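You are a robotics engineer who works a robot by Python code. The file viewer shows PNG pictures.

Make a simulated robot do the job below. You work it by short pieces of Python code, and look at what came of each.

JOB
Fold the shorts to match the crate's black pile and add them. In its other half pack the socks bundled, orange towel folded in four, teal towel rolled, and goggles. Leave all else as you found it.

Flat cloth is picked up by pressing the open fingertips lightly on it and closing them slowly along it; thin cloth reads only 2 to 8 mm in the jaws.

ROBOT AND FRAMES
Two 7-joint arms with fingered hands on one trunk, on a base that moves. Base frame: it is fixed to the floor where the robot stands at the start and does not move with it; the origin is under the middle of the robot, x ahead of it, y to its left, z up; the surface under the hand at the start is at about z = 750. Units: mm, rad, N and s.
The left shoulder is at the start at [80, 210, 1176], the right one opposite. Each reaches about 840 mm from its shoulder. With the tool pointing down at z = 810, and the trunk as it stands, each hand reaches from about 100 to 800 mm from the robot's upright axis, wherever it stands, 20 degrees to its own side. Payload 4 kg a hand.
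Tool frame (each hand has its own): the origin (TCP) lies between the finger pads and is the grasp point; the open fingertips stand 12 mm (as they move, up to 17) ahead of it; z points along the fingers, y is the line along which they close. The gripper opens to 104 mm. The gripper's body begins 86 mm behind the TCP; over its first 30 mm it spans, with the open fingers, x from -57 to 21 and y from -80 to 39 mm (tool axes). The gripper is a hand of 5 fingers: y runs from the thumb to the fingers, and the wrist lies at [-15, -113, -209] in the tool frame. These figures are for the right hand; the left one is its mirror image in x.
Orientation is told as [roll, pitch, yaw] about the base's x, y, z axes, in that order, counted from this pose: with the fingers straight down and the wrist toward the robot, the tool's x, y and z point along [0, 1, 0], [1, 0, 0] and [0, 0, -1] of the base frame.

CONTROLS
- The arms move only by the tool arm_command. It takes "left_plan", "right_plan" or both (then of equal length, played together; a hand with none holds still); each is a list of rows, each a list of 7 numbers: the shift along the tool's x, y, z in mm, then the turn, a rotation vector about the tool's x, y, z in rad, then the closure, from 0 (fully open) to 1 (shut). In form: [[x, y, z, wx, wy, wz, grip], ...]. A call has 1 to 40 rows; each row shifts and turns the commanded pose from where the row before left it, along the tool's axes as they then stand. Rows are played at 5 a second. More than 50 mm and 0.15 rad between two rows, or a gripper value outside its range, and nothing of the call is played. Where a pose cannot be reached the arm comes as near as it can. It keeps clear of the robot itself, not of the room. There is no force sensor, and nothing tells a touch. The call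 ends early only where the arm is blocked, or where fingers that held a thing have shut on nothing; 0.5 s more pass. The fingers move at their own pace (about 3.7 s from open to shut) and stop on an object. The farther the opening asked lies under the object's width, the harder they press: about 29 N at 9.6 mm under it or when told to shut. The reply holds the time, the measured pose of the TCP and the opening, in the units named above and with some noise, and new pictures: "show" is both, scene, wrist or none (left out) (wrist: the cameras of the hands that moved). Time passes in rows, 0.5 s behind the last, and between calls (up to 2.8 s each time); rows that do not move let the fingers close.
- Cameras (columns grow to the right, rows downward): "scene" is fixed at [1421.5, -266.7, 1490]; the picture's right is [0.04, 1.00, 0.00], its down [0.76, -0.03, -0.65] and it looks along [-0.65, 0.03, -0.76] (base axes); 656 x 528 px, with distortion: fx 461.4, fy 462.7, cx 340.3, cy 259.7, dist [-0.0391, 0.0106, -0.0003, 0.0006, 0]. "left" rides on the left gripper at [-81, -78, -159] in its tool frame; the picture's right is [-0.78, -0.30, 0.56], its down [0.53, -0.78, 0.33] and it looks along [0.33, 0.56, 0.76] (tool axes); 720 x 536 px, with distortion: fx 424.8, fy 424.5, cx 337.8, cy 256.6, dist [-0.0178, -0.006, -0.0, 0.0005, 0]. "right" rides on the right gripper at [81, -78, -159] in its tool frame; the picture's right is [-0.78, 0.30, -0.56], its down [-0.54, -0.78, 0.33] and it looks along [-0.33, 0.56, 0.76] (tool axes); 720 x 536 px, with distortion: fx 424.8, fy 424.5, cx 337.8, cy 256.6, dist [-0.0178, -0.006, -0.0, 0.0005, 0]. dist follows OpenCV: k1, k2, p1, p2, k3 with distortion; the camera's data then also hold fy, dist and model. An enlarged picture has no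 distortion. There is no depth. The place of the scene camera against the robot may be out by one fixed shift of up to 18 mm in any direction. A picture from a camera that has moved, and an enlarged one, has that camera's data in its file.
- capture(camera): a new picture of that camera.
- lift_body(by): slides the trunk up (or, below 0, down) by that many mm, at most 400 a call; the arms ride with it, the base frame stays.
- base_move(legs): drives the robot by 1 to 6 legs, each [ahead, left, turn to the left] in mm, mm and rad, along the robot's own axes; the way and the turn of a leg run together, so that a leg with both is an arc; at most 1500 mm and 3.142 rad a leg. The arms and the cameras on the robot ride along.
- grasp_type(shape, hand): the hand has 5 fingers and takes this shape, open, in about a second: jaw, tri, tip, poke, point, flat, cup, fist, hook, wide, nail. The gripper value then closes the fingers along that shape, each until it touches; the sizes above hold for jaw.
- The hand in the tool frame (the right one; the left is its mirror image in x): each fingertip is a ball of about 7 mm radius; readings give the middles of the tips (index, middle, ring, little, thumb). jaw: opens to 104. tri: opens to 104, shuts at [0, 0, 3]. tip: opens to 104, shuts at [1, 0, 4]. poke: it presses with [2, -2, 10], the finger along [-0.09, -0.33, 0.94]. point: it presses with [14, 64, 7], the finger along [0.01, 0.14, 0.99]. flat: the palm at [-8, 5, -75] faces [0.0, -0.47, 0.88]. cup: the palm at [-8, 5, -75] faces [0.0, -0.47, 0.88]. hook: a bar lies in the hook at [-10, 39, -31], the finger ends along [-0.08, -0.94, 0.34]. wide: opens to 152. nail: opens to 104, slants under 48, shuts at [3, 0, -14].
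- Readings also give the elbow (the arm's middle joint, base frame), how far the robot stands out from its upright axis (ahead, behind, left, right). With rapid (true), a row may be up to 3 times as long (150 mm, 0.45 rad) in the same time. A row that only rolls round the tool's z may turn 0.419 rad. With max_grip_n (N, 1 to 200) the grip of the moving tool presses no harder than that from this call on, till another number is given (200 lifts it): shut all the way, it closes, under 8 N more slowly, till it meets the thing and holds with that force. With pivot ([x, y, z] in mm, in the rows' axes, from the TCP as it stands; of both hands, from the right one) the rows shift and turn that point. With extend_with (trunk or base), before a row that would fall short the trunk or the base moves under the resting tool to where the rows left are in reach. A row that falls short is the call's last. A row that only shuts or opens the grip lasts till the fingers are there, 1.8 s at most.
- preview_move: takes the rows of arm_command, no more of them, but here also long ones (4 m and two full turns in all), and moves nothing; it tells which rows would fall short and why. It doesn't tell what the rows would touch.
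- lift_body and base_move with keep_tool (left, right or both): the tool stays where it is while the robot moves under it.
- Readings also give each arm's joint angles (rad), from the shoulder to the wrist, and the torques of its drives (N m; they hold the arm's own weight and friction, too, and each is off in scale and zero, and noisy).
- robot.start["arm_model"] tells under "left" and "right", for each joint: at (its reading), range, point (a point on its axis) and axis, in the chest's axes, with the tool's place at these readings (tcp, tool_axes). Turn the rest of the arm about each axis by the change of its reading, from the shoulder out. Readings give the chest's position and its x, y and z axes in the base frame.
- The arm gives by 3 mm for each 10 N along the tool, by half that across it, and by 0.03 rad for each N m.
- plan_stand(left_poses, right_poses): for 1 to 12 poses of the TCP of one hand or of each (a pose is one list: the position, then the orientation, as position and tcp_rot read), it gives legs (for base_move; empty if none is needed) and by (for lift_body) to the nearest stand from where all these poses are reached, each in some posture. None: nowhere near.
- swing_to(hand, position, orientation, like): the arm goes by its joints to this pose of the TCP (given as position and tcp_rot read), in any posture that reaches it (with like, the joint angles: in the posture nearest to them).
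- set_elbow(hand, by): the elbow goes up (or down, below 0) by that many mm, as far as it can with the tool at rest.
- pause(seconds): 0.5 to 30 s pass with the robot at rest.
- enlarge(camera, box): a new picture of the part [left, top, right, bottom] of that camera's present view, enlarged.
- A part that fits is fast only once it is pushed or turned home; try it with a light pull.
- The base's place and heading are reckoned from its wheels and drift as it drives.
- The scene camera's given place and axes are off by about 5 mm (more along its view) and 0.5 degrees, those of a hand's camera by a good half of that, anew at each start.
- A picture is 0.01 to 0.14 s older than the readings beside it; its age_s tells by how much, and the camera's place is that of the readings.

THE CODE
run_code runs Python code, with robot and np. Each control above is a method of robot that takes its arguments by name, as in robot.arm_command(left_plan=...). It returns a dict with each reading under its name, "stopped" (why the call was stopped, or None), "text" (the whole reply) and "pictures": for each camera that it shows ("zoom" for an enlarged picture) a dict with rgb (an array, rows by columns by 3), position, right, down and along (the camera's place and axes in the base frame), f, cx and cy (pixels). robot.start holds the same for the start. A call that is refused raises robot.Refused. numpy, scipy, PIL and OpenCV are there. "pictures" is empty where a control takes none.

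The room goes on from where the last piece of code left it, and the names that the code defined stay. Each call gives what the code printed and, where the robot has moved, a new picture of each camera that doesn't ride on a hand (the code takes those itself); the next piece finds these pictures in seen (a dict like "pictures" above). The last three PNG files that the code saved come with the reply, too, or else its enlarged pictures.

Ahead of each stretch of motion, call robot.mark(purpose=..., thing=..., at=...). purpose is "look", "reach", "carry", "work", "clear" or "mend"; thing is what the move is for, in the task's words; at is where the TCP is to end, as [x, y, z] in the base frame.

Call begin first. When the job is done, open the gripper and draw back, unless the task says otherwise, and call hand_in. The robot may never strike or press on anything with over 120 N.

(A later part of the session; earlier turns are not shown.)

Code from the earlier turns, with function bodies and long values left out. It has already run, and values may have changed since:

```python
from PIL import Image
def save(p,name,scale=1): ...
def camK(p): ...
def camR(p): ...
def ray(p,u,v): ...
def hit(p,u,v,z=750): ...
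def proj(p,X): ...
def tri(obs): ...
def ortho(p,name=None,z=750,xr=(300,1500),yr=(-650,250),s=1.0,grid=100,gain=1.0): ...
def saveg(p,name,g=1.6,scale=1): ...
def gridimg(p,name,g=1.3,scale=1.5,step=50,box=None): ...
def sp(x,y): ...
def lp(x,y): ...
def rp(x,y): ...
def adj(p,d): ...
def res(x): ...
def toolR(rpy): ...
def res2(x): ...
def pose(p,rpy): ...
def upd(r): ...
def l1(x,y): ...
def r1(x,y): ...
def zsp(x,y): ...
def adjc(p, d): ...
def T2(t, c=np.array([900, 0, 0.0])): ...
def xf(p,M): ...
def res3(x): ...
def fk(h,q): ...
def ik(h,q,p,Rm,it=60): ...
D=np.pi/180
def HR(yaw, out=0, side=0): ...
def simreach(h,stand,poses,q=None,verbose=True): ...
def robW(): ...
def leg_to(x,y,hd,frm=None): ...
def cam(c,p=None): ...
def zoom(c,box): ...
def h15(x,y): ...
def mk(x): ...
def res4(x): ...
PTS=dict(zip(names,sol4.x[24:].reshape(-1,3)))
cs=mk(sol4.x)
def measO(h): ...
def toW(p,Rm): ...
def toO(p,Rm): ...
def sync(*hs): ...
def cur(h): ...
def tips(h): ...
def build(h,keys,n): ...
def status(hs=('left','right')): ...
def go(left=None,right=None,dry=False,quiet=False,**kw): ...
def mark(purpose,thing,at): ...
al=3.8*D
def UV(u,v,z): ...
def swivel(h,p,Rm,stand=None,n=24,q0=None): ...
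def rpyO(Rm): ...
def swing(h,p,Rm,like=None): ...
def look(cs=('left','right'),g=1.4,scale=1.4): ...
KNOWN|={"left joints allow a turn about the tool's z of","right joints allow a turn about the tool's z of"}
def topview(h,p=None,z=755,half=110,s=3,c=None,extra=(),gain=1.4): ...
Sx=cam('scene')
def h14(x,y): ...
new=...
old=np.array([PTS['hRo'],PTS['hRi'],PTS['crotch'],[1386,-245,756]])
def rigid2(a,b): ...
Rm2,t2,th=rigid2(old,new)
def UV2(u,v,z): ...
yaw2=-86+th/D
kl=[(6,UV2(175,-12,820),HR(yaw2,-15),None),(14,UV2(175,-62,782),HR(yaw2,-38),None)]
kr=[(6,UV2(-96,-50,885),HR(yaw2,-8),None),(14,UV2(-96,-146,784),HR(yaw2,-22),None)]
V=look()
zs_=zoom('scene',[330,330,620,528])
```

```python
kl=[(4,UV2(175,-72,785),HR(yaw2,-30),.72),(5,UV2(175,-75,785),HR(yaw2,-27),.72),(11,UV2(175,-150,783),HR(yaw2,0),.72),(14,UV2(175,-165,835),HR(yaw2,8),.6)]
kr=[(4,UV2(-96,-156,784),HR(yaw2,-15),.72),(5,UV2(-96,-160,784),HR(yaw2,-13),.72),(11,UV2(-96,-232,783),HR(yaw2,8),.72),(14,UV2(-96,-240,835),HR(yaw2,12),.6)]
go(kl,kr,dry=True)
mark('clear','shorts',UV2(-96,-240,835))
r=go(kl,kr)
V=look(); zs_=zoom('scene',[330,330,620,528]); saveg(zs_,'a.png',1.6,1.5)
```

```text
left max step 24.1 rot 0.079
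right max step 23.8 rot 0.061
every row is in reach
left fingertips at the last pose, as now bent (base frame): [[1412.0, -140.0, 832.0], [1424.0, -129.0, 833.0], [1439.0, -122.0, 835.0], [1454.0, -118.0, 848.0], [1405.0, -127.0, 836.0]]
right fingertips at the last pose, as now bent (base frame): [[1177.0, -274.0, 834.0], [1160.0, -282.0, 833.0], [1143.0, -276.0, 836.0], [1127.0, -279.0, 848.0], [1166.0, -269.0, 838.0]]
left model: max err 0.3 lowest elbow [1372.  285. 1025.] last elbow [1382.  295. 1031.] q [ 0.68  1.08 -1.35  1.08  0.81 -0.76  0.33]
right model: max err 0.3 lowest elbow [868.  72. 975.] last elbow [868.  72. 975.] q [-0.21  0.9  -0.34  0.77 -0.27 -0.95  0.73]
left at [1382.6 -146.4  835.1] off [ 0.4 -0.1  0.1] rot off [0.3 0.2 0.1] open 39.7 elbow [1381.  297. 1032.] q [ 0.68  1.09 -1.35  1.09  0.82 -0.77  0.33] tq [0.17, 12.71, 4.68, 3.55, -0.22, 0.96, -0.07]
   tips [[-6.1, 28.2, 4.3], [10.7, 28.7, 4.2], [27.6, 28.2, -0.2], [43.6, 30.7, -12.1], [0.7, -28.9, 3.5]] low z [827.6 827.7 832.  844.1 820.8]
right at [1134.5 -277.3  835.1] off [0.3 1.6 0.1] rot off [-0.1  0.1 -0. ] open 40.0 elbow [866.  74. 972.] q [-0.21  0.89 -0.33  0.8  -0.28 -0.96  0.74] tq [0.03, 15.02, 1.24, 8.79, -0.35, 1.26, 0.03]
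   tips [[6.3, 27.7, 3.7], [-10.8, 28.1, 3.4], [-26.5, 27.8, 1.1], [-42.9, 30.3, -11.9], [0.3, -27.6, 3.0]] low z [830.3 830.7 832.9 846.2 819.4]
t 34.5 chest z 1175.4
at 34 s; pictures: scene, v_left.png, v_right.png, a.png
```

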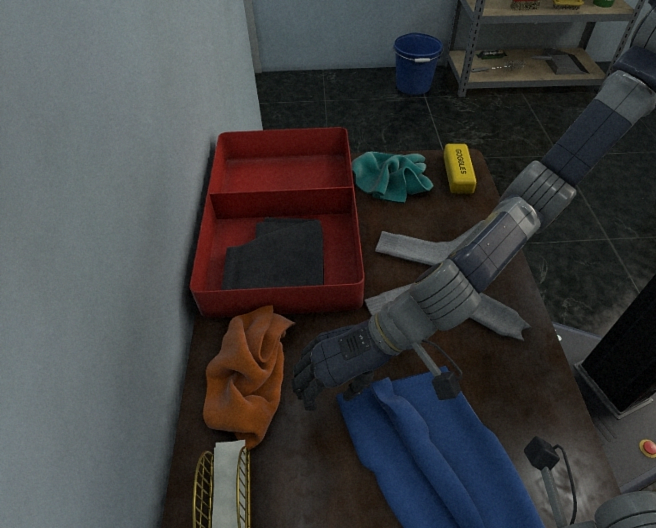

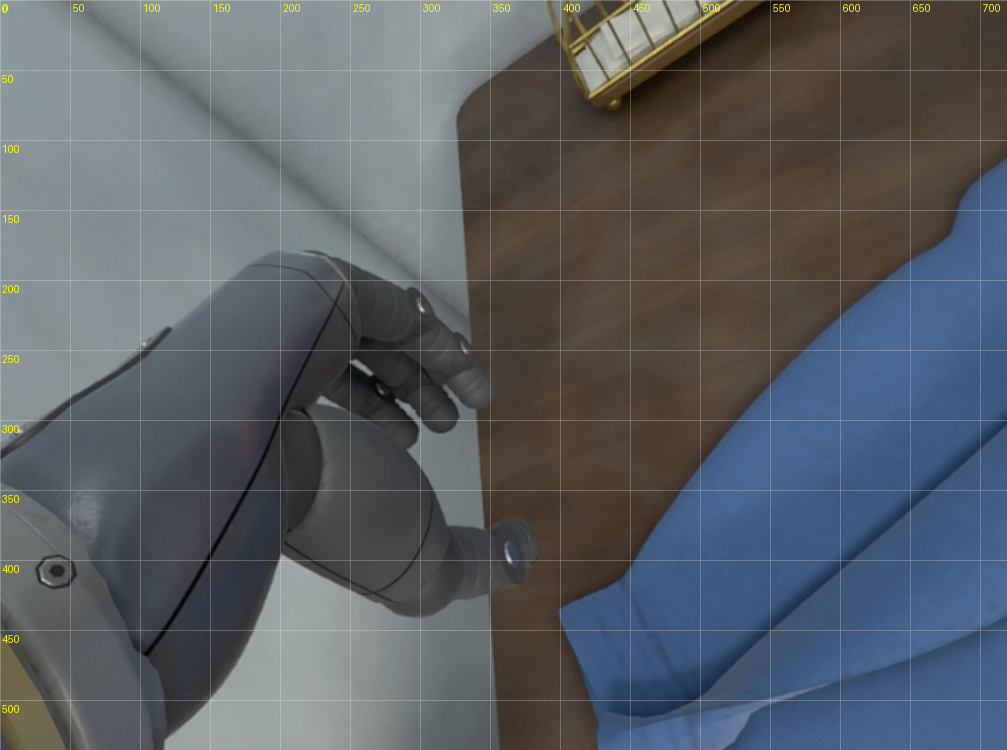

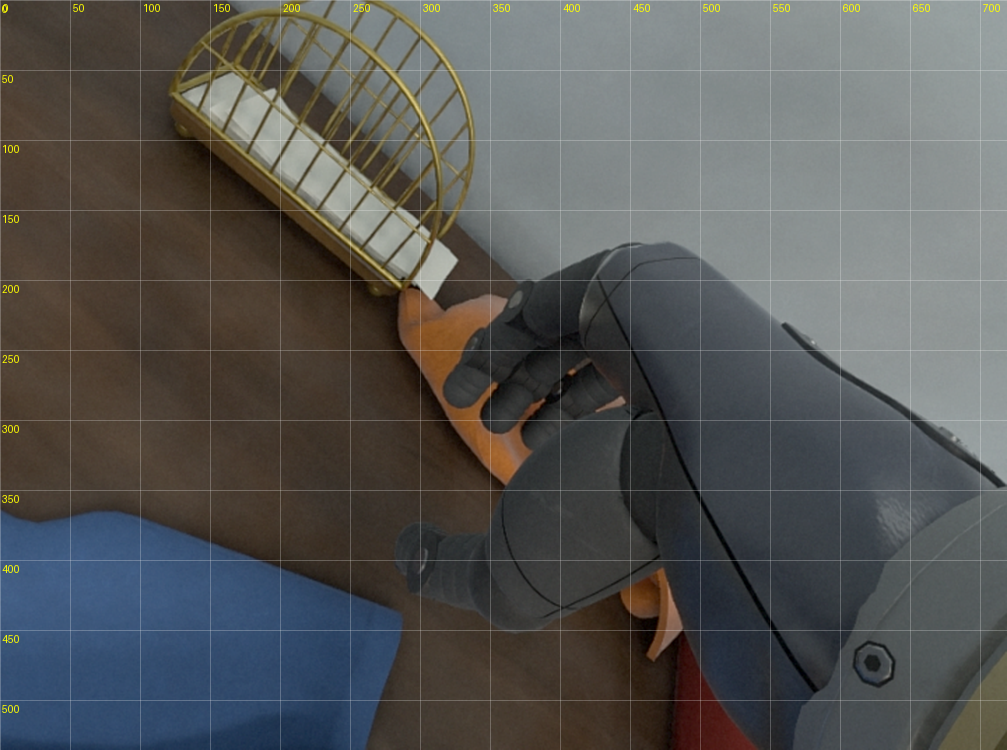

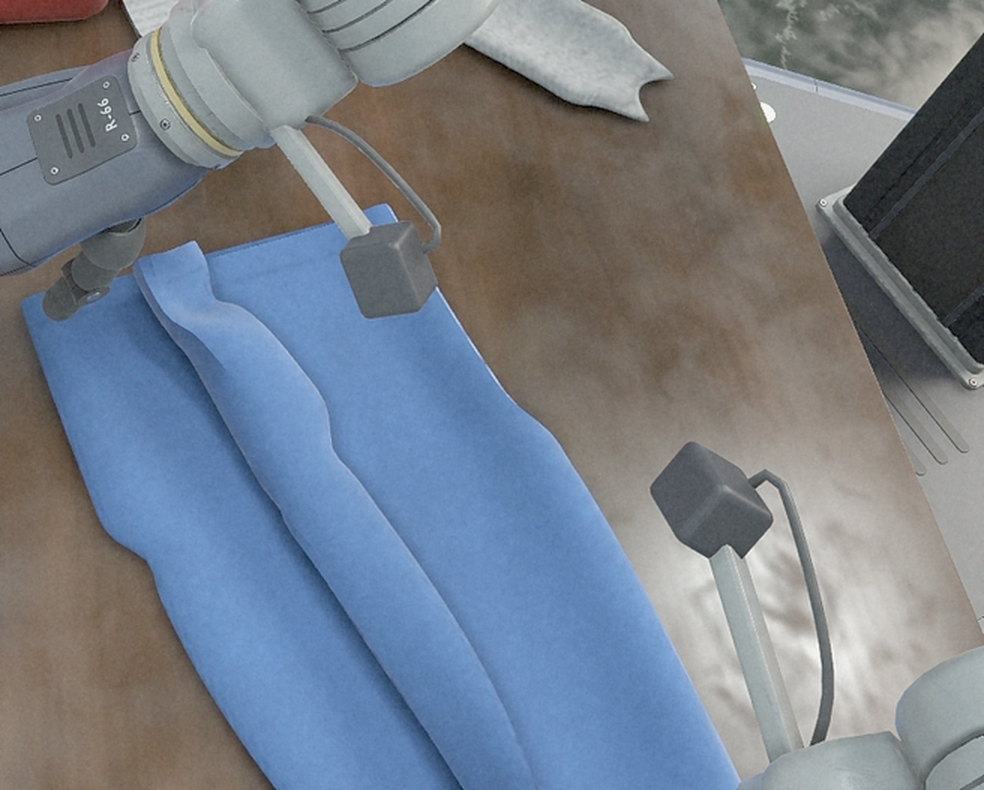

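```python
zA=zoom('scene',[345,365,475,470]); gridimg(zA,'a.png',g=1.8,scale=1.6)
zB=zoom('left',[380,330,720,536]); gridimg(zB,'b.png',g=1.6,scale=1.4)
ortho(zs_,'c.png',z=762,xr=(1020,1320),yr=(-300,50),s=2.6,gain=1.6,grid=50)
```

```text
at 34 s; pictures: a.png, b.png, c.png
```

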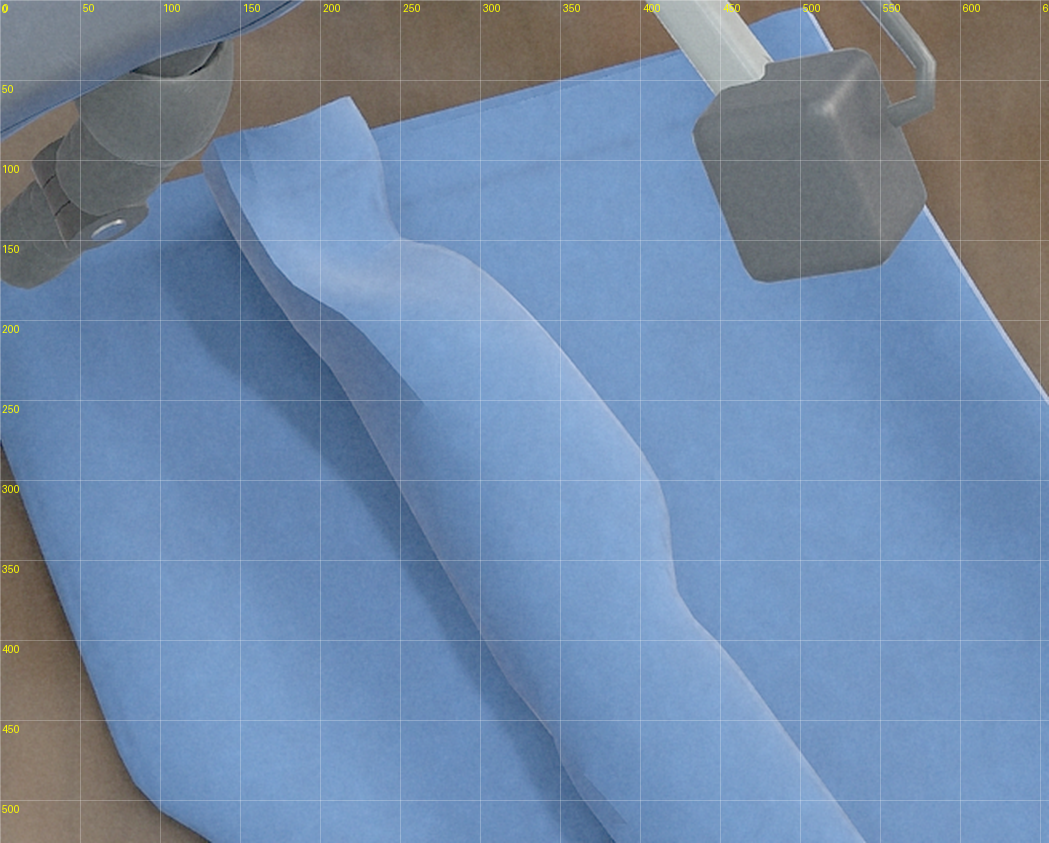

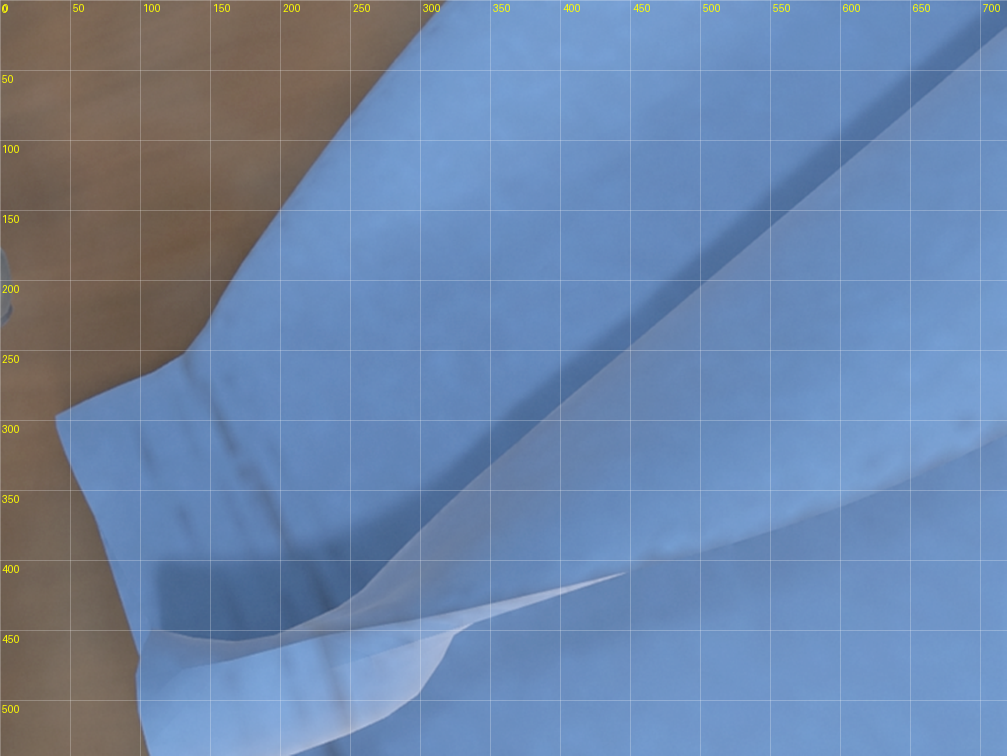

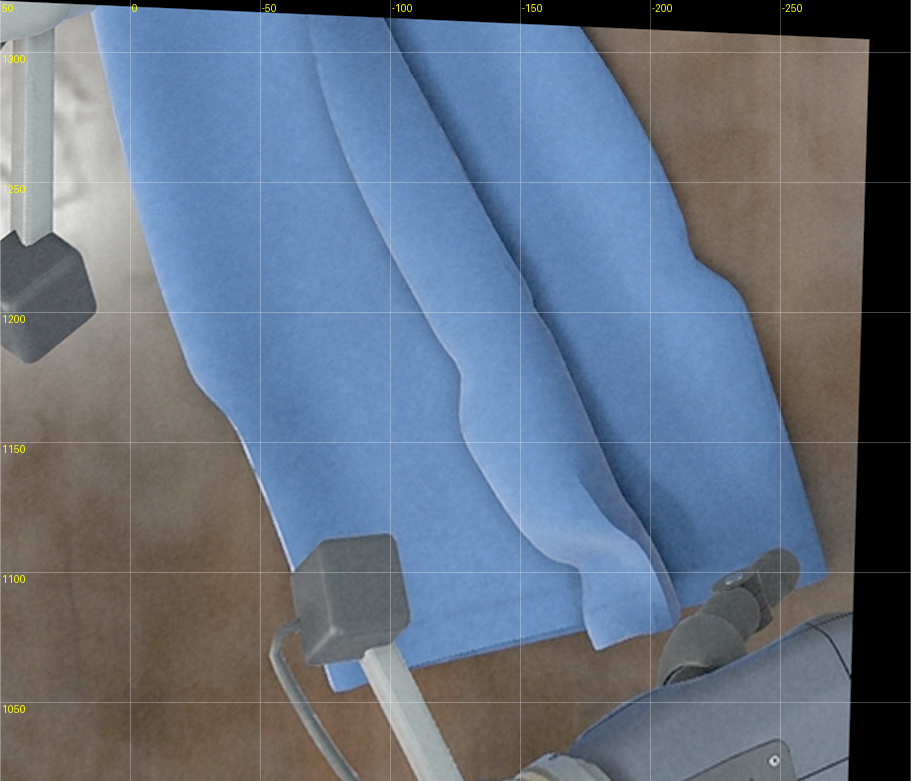

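```python
def toUV2(p):
    q=Rm2.T@(np.array(p)[:2]-t2)-[1176,-121.5]; return np.array([q[0]*np.cos(al)+q[1]*np.sin(al),-q[0]*np.sin(al)+q[1]*np.cos(al)])
for n,uv in dict(lowcorner=(55,415),ridge_end=(108,450),ridge=(250,435),edge1=(300,497),edge2=(335,446),edge3=(450,405),edge4=(700,322),fold1=(400,405),fold2=(700,143)).items():
    print(n,[toUV2(hit(zB,*h14(uv[0],uv[1]*1.0),z)).round() for z in (756,770,785)])
print()
for n,uv in dict(lowcorner=(55,415),ridge_end=(150,628),ridge=(330,612),edge1=(420,695),edge2=(470,625),edge3=(628,572),edge4=(1000,438),fold1=(560,405),fold2=(1000,35)).items():
    print(n,[toUV2(hit(zB,*h14(*uv),z)).round() for z in (756,770,785)])
ortho(zB,'a.png',z=765,xr=(1230,1430),yr=(-200,0),s=4,gain=1.6,grid=20)
```

```text
lowcorner [array([ 200., -139.]), array([ 193., -134.]), array([ 186., -129.])]
ridge_end [array([ 191., -129.]), array([ 185., -125.]), array([ 179., -120.])]
ridge [array([ 164., -121.]), array([ 160., -117.]), array([ 155., -114.])]
edge1 [array([ 160., -109.]), array([ 156., -106.]), array([ 152., -103.])]
edge2 [array([ 151., -114.]), array([ 147., -111.]), array([ 143., -108.])]
edge3 [array([ 130., -113.]), array([ 128., -110.]), array([ 125., -107.])]
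edge4 [array([  91., -110.]), array([  91., -107.]), array([  91., -104.])]
fold1 [array([ 138., -116.]), array([ 135., -113.]), array([ 132., -109.])]
fold2 [array([  75., -134.]), array([  76., -129.]), array([  77., -125.])]

lowcorner [array([ 200., -139.]), array([ 193., -134.]), array([ 186., -129.])]
ridge_end [array([194., -99.]), array([188., -97.]), array([182., -95.])]
ridge [array([163., -92.]), array([159., -90.]), array([154., -88.])]
edge1 [array([155., -78.]), array([151., -77.]), array([147., -76.])]
edge2 [array([143., -84.]), array([140., -83.]), array([137., -81.])]
edge3 [array([119., -84.]), array([117., -82.]), array([115., -81.])]
edge4 [array([ 68., -84.]), array([ 70., -83.]), array([ 71., -81.])]
fold1 [array([ 115., -107.]), array([ 114., -104.]), array([ 112., -101.])]
fold2 [array([  33., -130.]), array([  37., -126.]), array([  41., -121.])]
at 34 s; pictures: a.png
```

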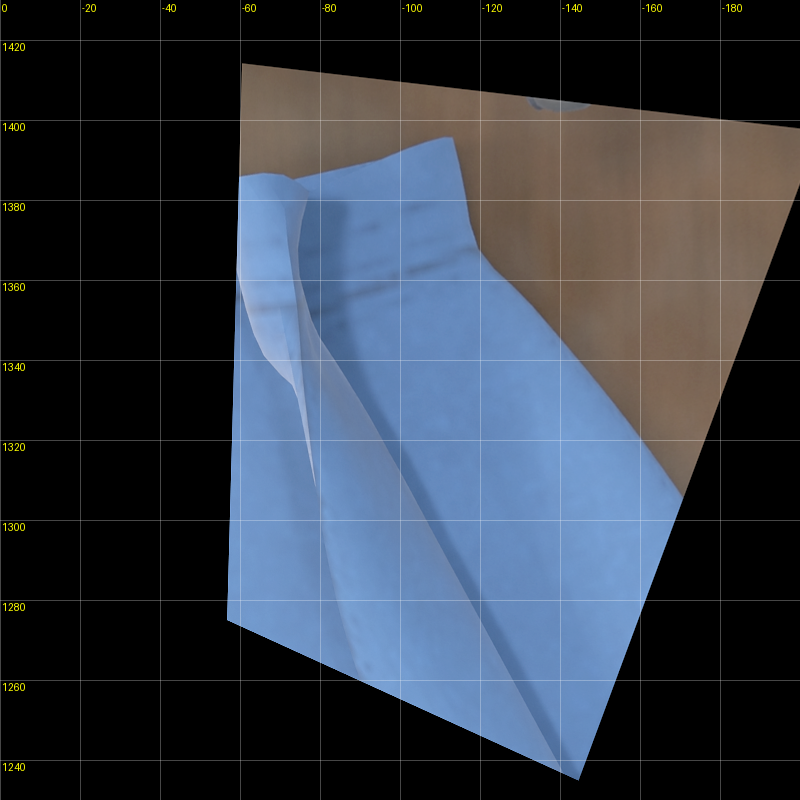

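```python
mark('mend','shorts',UV2(-70,-120,765))
Rk=HR(yaw2,4)
kl=[(5,UV2(155,-60,815),Rk,.87),(7,UV2(152,-48,790),None,None),(10,UV2(152,-48,764.5),None,None)]
kr=[(5,UV2(-75,-100,820),Rk,.87),(7,UV2(-70,-75,790),None,None),(10,UV2(-70,-74,764.5),None,None)]
go(kl,kr,dry=True)
r=go(kl,kr)
V=look(); zs_=zoom('scene',[330,330,620,528]); saveg(zs_,'a.png',1.6,1.5)
```

```text
left max step 30.3 rot 0.014
right max step 37.3 rot 0.028
every row is in reach
left fingertips at the last pose, as now bent (base frame): [[1361.0, -46.0, 762.0], [1378.0, -42.0, 762.0], [1393.0, -37.0, 766.0], [1409.0, -34.0, 779.0], [1354.0, 10.0, 760.0]]
right fingertips at the last pose, as now bent (base frame): [[1164.0, -123.0, 763.0], [1148.0, -127.0, 763.0], [1132.0, -131.0, 766.0], [1117.0, -136.0, 779.0], [1144.0, -71.0, 760.0]]
left model: max err 0.2 lowest elbow [1368.  388.  974.] last elbow [1368.  388.  974.] q [ 1.01  0.84 -1.57  1.45  0.54 -0.83  0.46]
right model: max err 0.2 lowest elbow [826. 158. 904.] last elbow [826. 158. 904.] q [-0.3   0.5  -0.38  1.24 -0.34 -1.22  0.86]
left at [1334.3  -36.7  767.1] off [0.2 0.5 2.6] rot off [-0.2 -0.  -0.1] open 13.4 elbow [1366.  390.  975.] q [ 1.02  0.84 -1.56  1.46  0.55 -0.83  0.45] tq [-0.04, 7.63, 2.95, 3.02, -0.19, 0.24, -0.07]
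   tips [[-5.4, 12.6, 3.9], [11.2, 12.3, 4.6], [26.4, 13.7, 0.7], [43.0, 15.6, -12.7], [-0.3, -14.1, 2.8]] low z [757.1 756.4 760.4 773.9 756.3]
right at [1123.6 -109.9  766.1] off [0.4 1.4 1.6] rot off [-0.2 -0.  -0.1] open 14.8 elbow [826. 160. 904.] q [-0.32  0.5  -0.37  1.25 -0.36 -1.23  0.87] tq [0.55, 9.73, 1.16, 6.79, -0.31, 0.62, -0.03]
   tips [[6.0, 12.5, 4.3], [-11.2, 14.0, 3.1], [-26.7, 14.9, 0.8], [-42.5, 16.6, -12.0], [0.2, -14.7, 3.3]] low z [755.7 757.  759.4 772.3 754.7]
t 36.9 chest z 1175.5
at 37 s; pictures: scene, v_left.png, v_right.png, a.png
```

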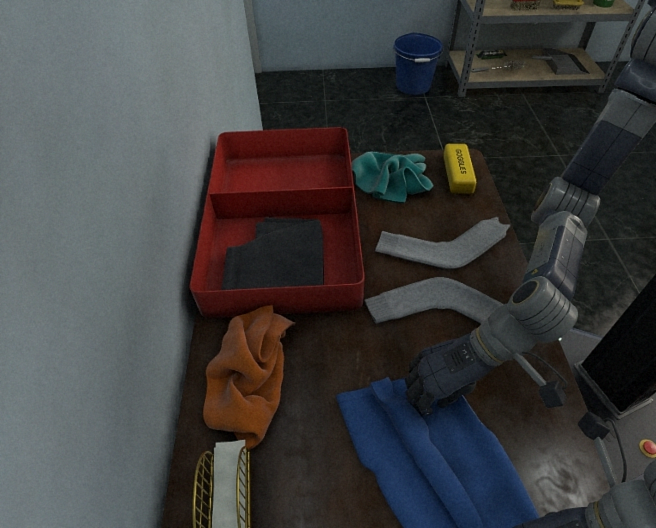

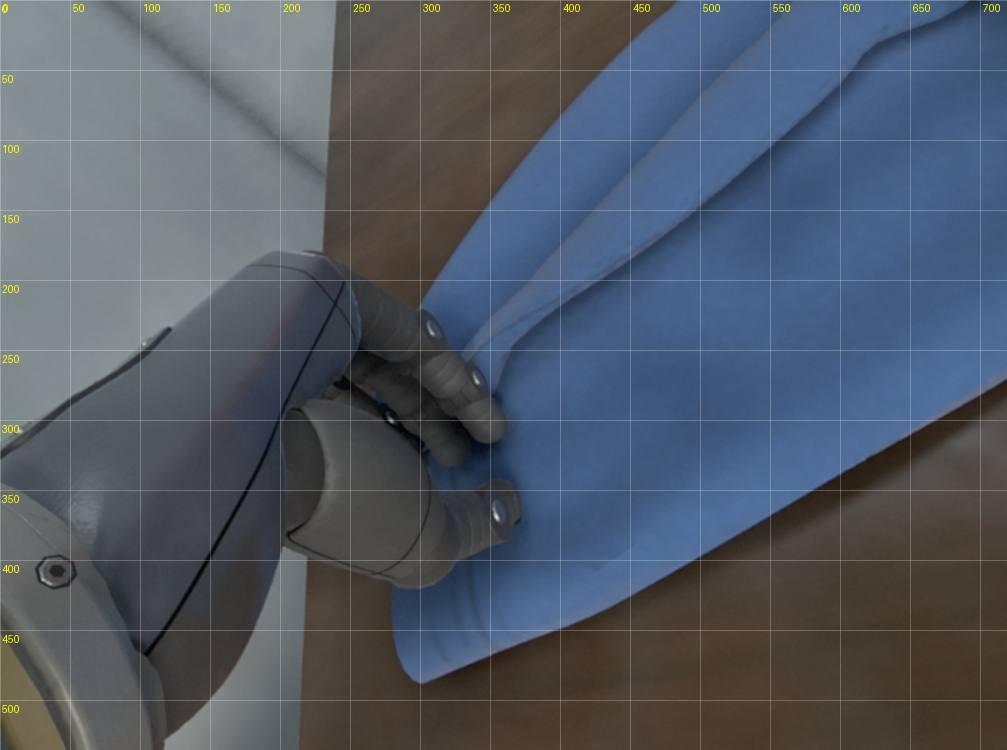

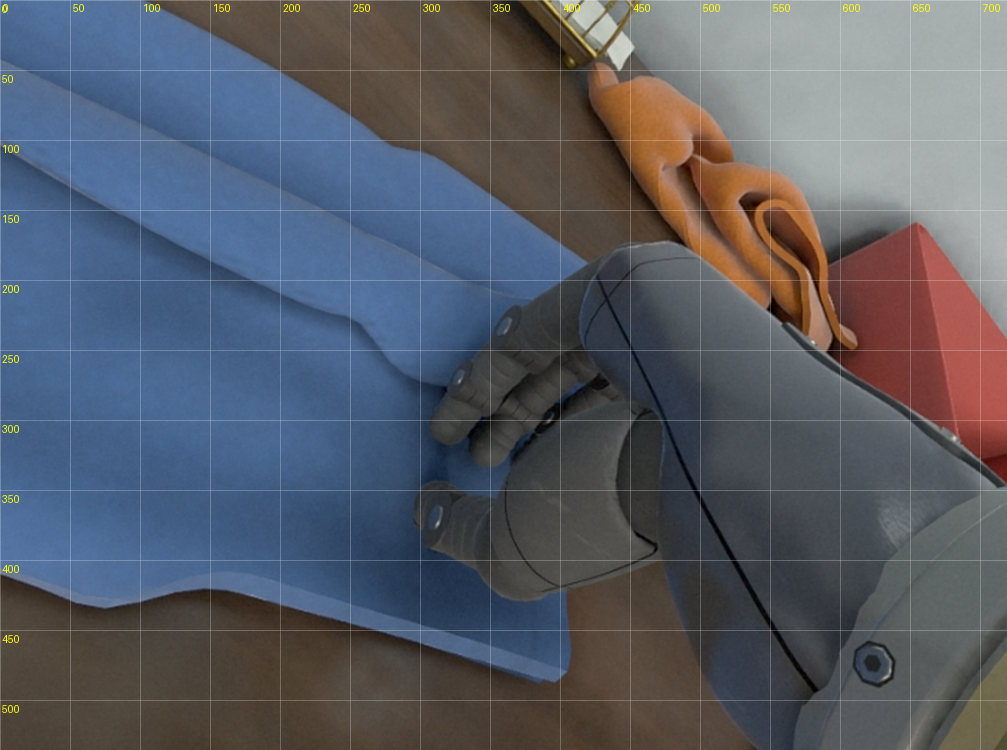

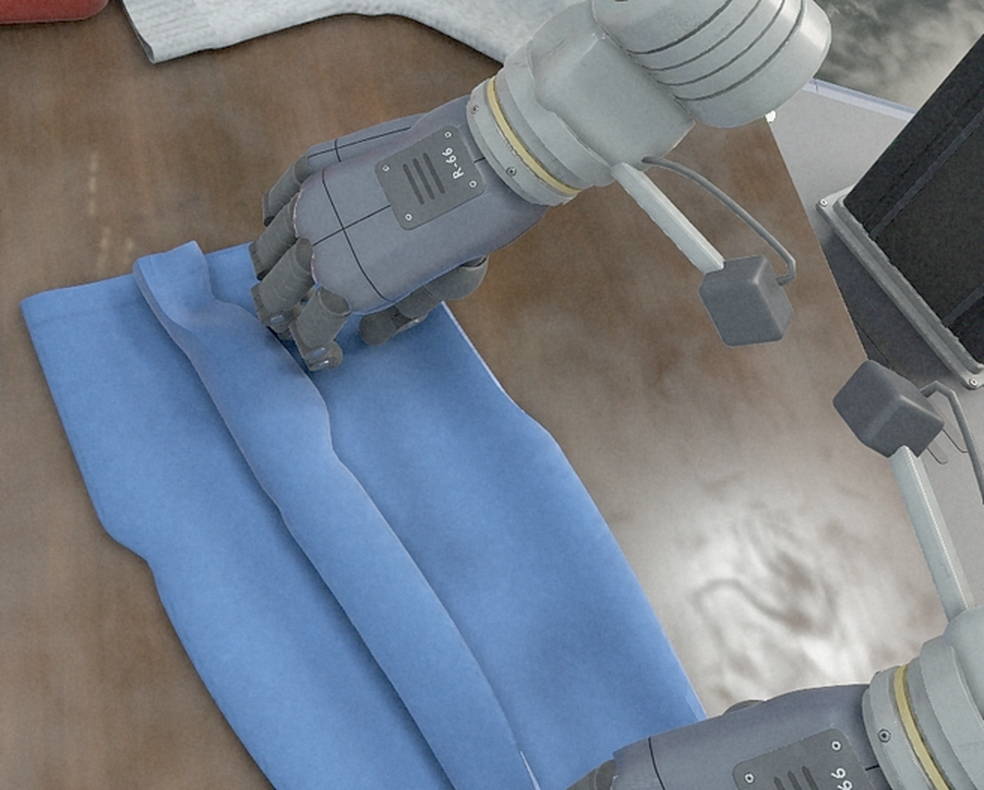

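```python
r=go([(18,UV2(152,-93,767.6),None,0.0)],[(18,UV2(-70,-119,767.6),None,0.0)])
V=look(); zs_=zoom('scene',[330,330,620,528]); saveg(zs_,'a.png',1.6,1.5)
```

```text
left at [1345.   -80.1  768.3] off [1.  0.9 0.7] rot off [ 0.1  0.  -0.1] open 93.0 elbow [1371.  346.  992.] q [ 0.84  0.91 -1.48  1.28  0.63 -0.79  0.44] tq [0.8, 9.64, 4.33, 4.8, -0.54, 1.01, -0.01]
   tips [[-5.4, 57.7, 2.9], [11.4, 58.6, 4.6], [28.3, 59.8, 0.7], [44.1, 57.5, -18.9], [0.9, -61.8, -0.1]] low z [762.3 760.7 764.7 784.1 757.2]
right at [1133.3 -153.6  767.5] off [ 0.2  1.6 -0.1] rot off [-0.   0.1 -0.2] open 95.6 elbow [843. 135. 921.] q [-0.3   0.62 -0.35  1.08 -0.31 -1.15  0.83] tq [0.55, 12.28, 1.07, 8.63, -0.48, 0.84, -0.01]
   tips [[7.0, 58.1, 2.6], [-11.4, 59.0, 3.8], [-28.0, 59.7, -0.4], [-42.8, 56.7, -18.8], [0.2, -59.3, 1.2]] low z [762.  760.9 765.1 783.3 755.2]
t 40.9 chest z 1176.6
at 42 s; pictures: scene, v_left.png, v_right.png, a.png
```

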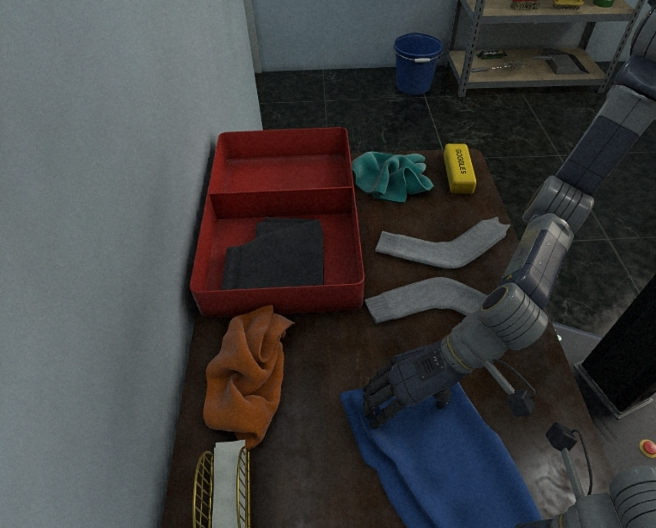

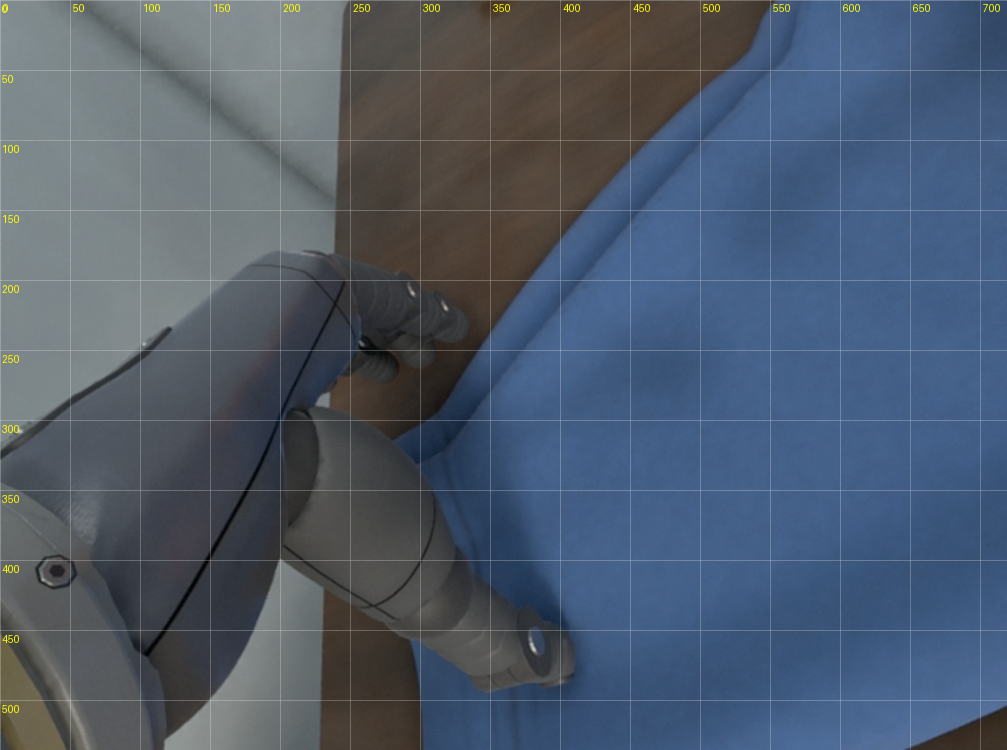

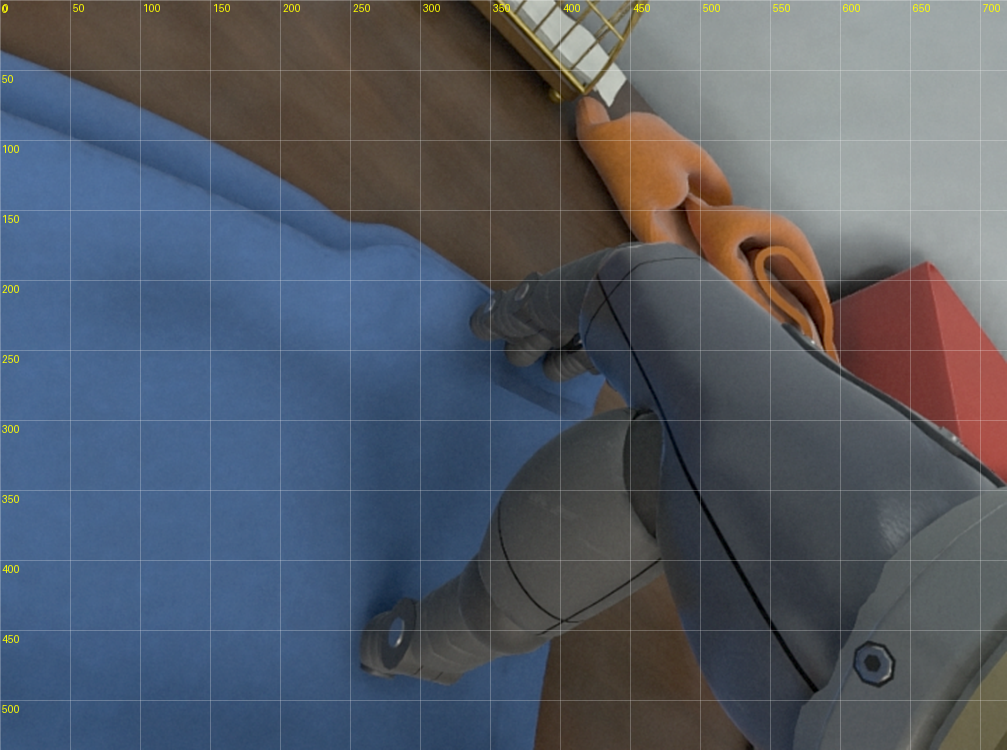

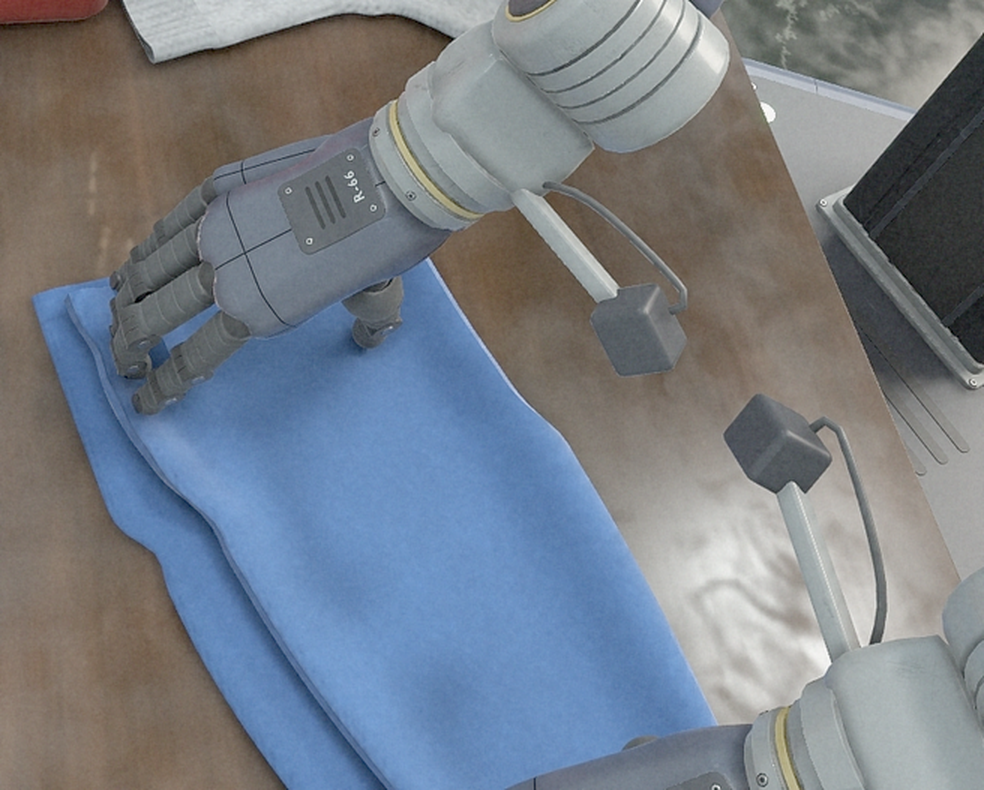

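```python
Sx=cs['S']
for n,uv in dict(rim_nl=(219,133),rim_nr=(345,128),rim_fl=(191,288),rim_fr=(364,281),div_l=(210,194),div_r=(352,186.5),farwall_in=(280,287)).items(): print(n,hit(Sx,*uv,832).round())
for n,uv in dict(fl_div_l=(215,218),fl_div_r=(352,213),near_fl=(228,160),near_fr=(335,155)).items(): print(n,hit(Sx,*uv,753).round())
print('far wall top',hit(cs['R2'],*h15(303,445),832).round(),hit(cs['R2'],*h15(520,262),832).round(),'pile corner',hit(cs['R2'],*h15(370,440),779).round(),hit(cs['R2'],*h15(530,295),772).round())
ya=12.7
poses=[((1290,-100,900),HR(0)),(UV2(165,-85,764),HR(ya)),((1290,-85,920),HR(ya,5)),((1200,-110,1060),HR(ya-10,15)),((1020,-250,1120),HR(-45,20)),((812,-440,1120),HR(-90,20)),((812,-430,1055),HR(-90,15)),((812,-280,925),HR(-90,0)),((812,-420,805),HR(-90,0)),((812,-460,800),HR(-90,4))]
_=simreach('right',(930,420,-42,1176),poses)
```

```text
rim_nl [ 455. -526.  832.]
rim_nr [ 450. -221.  832.]
rim_fl [ 922. -515.  832.]
rim_fr [ 920. -211.  832.]
div_l [ 675. -516.  832.]
div_r [ 667. -217.  832.]
farwall_in [ 926. -359.  832.]
fl_div_l [ 666. -523.  753.]
fl_div_r [ 665. -215.  753.]
near_fl [ 457. -518.  753.]
near_fr [ 451. -246.  753.]
far wall top [ 925. -223.  832.] [ 932. -433.  832.] pile corner [ 902. -280.  779.] [ 907. -483.  772.]
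right [1290 -100  900] err 0.0 elbow [968.  43. 960.] q [ 0.2   0.83 -0.25  1.22  0.59 -1.49 -0.59]
right [1355.  -70.  764.] err 0.0 elbow [998.  58. 968.] q [ 0.04  0.86 -0.27  0.67  0.73 -1.11 -0.96]
right [1290  -85  920] err 0.0 elbow [967.  37. 964.] q [ 0.22  0.85 -0.23  1.21  0.76 -1.55 -0.8 ]
right [1200 -110 1060] err 0.0 elbow [947.   6. 982.] q [ 0.39  0.93 -0.07  1.56  0.88 -1.83 -0.58]
right [1020 -250 1120] err 0.0 elbow [884. -26. 998.] q [ 0.69  1.    0.05  1.71  0.53 -1.81 -0.31]
right [ 812 -440 1120] err 0.0 elbow [ 829.  -61. 1056.] q [ 0.91  1.22  0.06  1.11  0.05 -1.35 -0.11]
right [ 812 -430 1055] err 0.0 elbow [ 830.  -46. 1026.] q [ 0.91  1.11  0.06  1.13  0.05 -1.34 -0.11]
right [ 812 -280  925] err 0.0 elbow [835.  47. 926.] q [ 0.92  0.65  0.07  1.62  0.05 -1.63 -0.13]
right [ 812 -420  805] err 0.0 elbow [832. -10. 976.] q [ 0.91  0.91  0.06  0.72  0.04 -0.99 -0.14]
right [ 812 -460  800] err 0.2 elbow [ 830.  -33. 1005.] q [ 0.92  1.03  0.06  0.46  0.04 -0.78 -0.15]
at 42 s; pictures: none, as the robot has not moved
```

```python
print('bottle',hit(cs['L'],104,95,769).round(),'wall base',hit(cs['L'],116,74,769).round())
def RB(a,l,z,st=None):
    x,y,hd,_=st or robW(); c,s=np.cos(hd*D),np.sin(hd*D); return np.array([x+a*c-l*s,y+a*s+l*c,z])
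kl=[(3,UV2(150,-92,800),None,None),(13,RB(380,230,950),HR(-72,20),0.0)]
kr=[(2,UV2(-72,-130,769),HR(yaw2,0),None),(4,UV2(-72,-143,772),None,None),(7,UV2(-72,-145,830),HR(yaw2+10,0),None),(15,RB(590,0,900),HR(-18,0),0.35)]
go(kl,kr,dry=True)
mark('clear','shorts',RB(590,0,900))
r=go(kl,kr)
mark('reach','shorts',UV2(165,-85,764))
r=upd(robot.base_move(legs=[leg_to(929,419,-42)])); print(r['stopped'],{k:v for k,v in r.items() if k not in KNOWN}); sync(); print(robW()); status()
V=look(('right',)); zs_=zoom('scene',[330,330,620,528]); saveg(zs_,'a.png',1.6,1.5)
ortho(V['right'],'b.png',z=756,xr=(1000,1450),yr=(-450,150),s=1.6,gain=1.4,grid=50)
```

```text
bottle [1568.  696.  769.] wall base [1606.  641.  769.]
left max step 39.1 rot 0.029
right max step 24.5 rot 0.107
every row is in reach
left fingertips at the last pose, as now bent (base frame): [[1304.0, 100.0, 967.0], [1320.0, 105.0, 966.0], [1336.0, 111.0, 970.0], [1348.0, 125.0, 987.0], [1273.0, 204.0, 930.0]]
right fingertips at the last pose, as now bent (base frame): [[1217.0, -137.0, 897.0], [1212.0, -155.0, 896.0], [1209.0, -171.0, 900.0], [1202.0, -184.0, 919.0], [1105.0, -110.0, 898.0]]
left model: max err 0.2 lowest elbow [1361.  482.  978.] last elbow [1344.  573. 1018.] q [ 1.82  0.99 -1.95  2.51  0.3  -1.06  0.76]
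right model: max err 0.1 lowest elbow [850. 127. 928.] last elbow [836.  70. 963.] q [-0.07  0.84 -0.3   1.2   0.55 -1.44 -0.47]
left at [1271.1  136.8  950. ] off [0.9 0.4 0. ] rot off [-0.   0.1 -0.3] open 97.3 elbow [1325.  577. 1001.] q [ 1.87  0.93 -1.93  2.51  0.34 -1.06  0.66] tq [0.18, 4.82, 2.96, 4.07, -0.68, 0.91, -0.01]
   tips [[-5.4, 57.7, 2.9], [11.4, 58.6, 4.6], [28.3, 59.8, 0.7], [44.1, 57.5, -18.9], [0.0, -58.9, 2.3]] low z [960.  958.7 962.7 980.3 920.7]
right at [1129.7 -139.5  901.2] off [0.4 1.8 1.2] rot off [-0.2  0.3  0.1] open 64.8 elbow [832.  69. 963.] q [-0.06  0.85 -0.32  1.22  0.56 -1.44 -0.44] tq [0.67, 12.48, 1.94, 7.85, 0.21, 1.03, 0.0]
   tips [[5.5, 39.9, 3.9], [-10.7, 41.5, 3.7], [-27.6, 41.1, -0.4], [-43.3, 43.3, -13.2], [-0.4, -36.7, 2.6]] low z [890.2 890.4 894.6 907.5 891.7]
t 47.7 chest z 1175.6
None {}
(np.float64(928.9861441896902), np.float64(419.2638556651693), np.float64(-42.26850415202165), np.float64(1175.6))
left at [1366.2  334.1  950.1] off [0. 0. 0.] rot off [0. 0. 0.] open 97.3 elbow [1215.  752. 1001.] q [ 1.87  0.93 -1.93  2.51  0.34 -1.07  0.66] tq [0.67, 4.79, 3.03, 4.51, -0.67, 1.06, -0.07]
   tips [[-5.4, 57.7, 2.9], [11.4, 58.6, 4.6], [28.3, 59.8, 0.7], [44.1, 57.5, -18.9], [0.0, -58.9, 2.3]] low z [960.  958.7 962.7 980.3 920.9]
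right at [1366.    23.3  900.3] off [0. 0. 0.] rot off [0. 0. 0.] open 69.2 elbow [1007.   74.  963.] q [-0.06  0.85 -0.32  1.22  0.56 -1.44 -0.44] tq [-0.18, 12.6, 2.2, 8.03, 0.26, 1.2, 0.06]
   tips [[5.8, 41.4, 3.8], [-10.7, 41.5, 3.7], [-27.6, 41.1, -0.4], [-42.5, 43.3, -12.2], [0.0, -40.7, 2.9]] low z [889.3 889.4 893.6 905.5 890.6]
t 49.7 chest z 1175.6
at 51 s; pictures: scene, v_right.png, a.png, b.png
```

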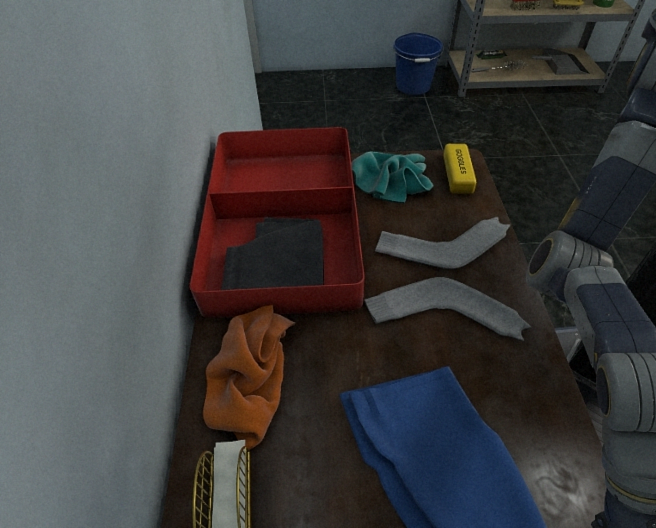

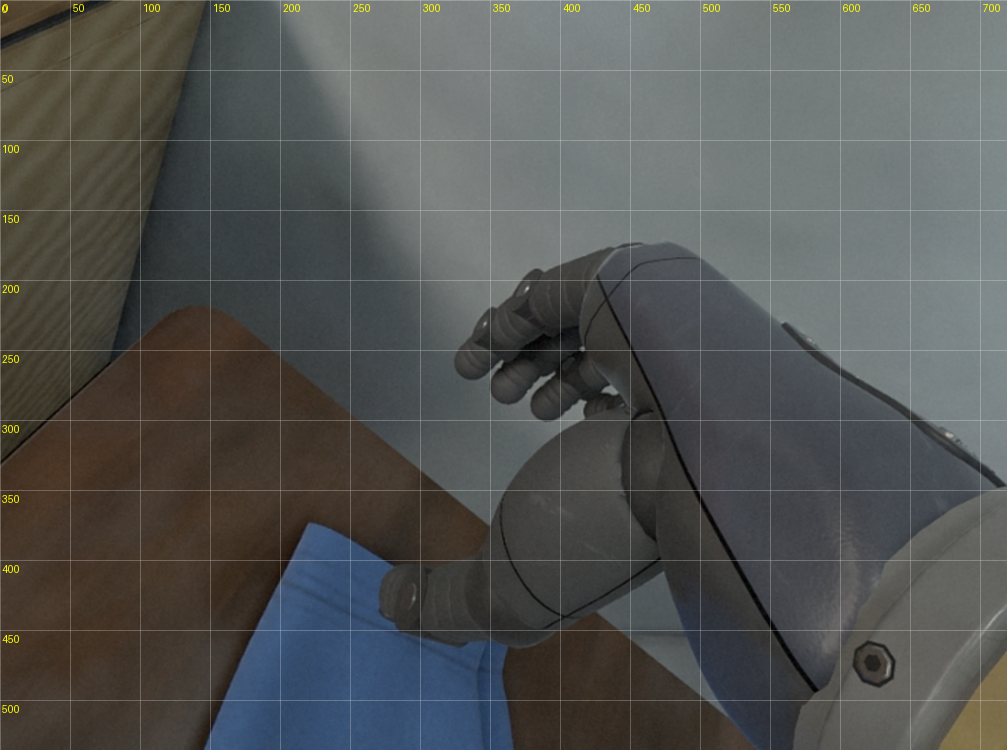

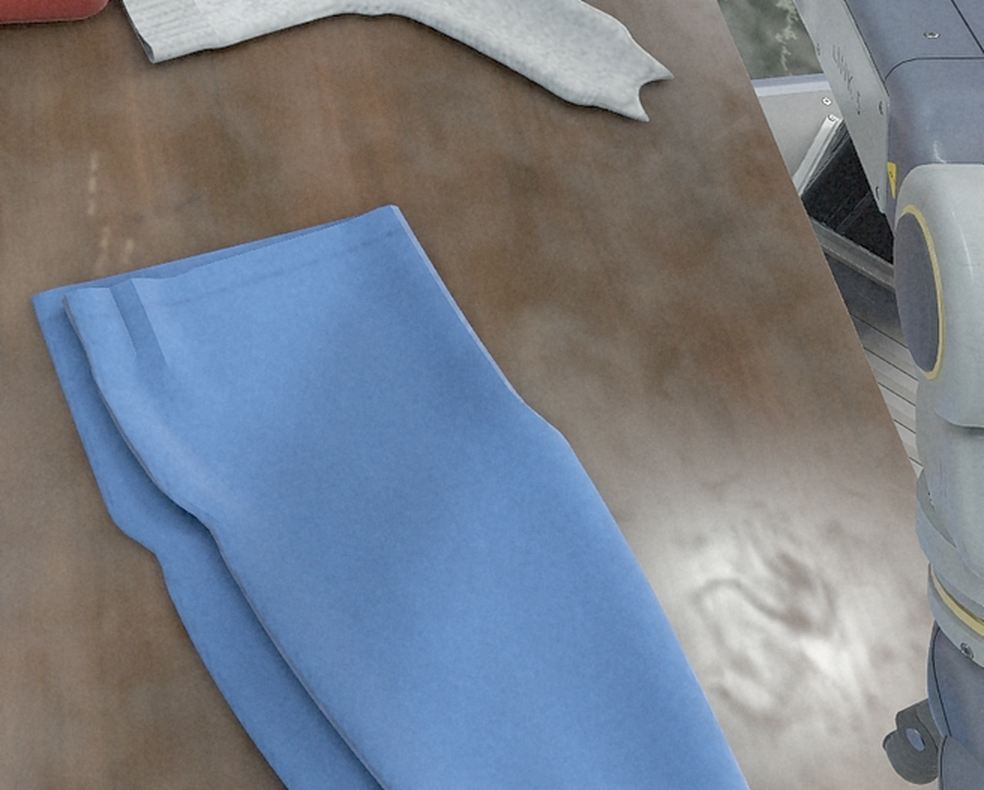

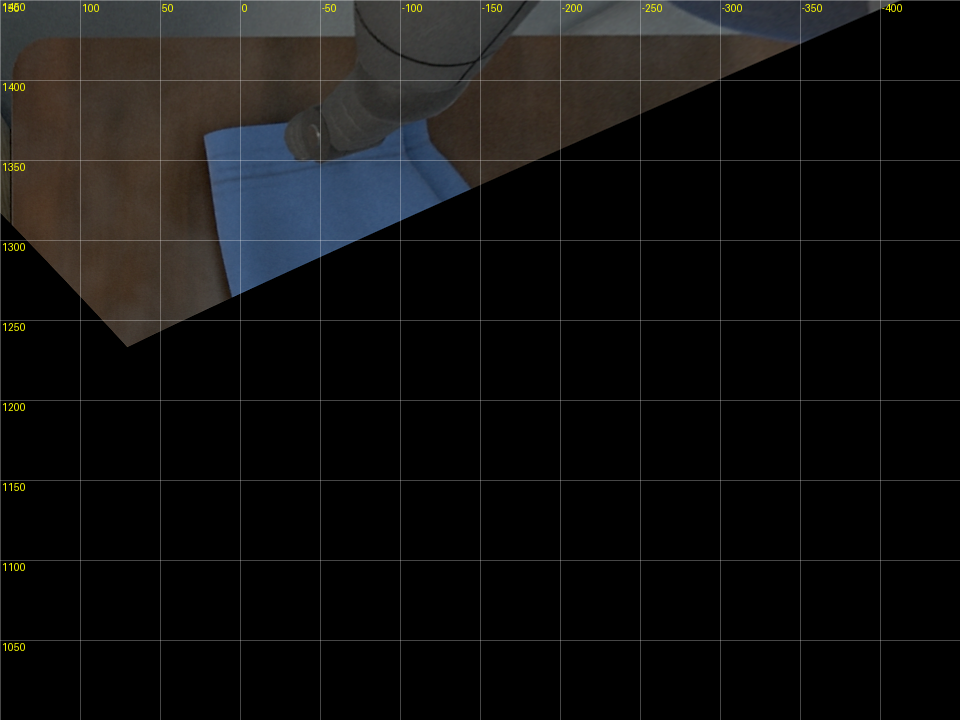

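```python
ya=10
def fwd(yaw,d): return np.array([np.cos(yaw*D)*d,np.sin(yaw*D)*d,0])
G0=np.array([1333,-68,764.])
r=go(right=[(5,G0+[0,12,50],HR(ya),.45),(8,G0+[0,0,10],None,None),(10,G0,None,None)])
V=look(('right',)); Image.fromarray(topview('right',V['right'],z=757)).save('a.png')
```

```text
right at [1333.7  -67.9  766.5] off [0.7 0.1 2.5] rot off [-0.2 -0.3 -0.2] open 57.8 elbow [975.  68. 946.] q [ 0.07  0.76 -0.27  0.86  0.67 -1.15 -0.88] tq [0.17, 10.66, 0.96, 6.37, 0.24, 0.59, -0.03]
   tips [[6.4, 36.2, 3.8], [-11.1, 35.3, 4.1], [-27.0, 36.8, -0.1], [-42.5, 38.4, -11.2], [0.0, -36.3, 3.4]] low z [755.8 755.6 759.9 771.1 755.9]
t 55.0 chest z 1175.6
at 55 s; pictures: scene, v_right.png, a.png
```

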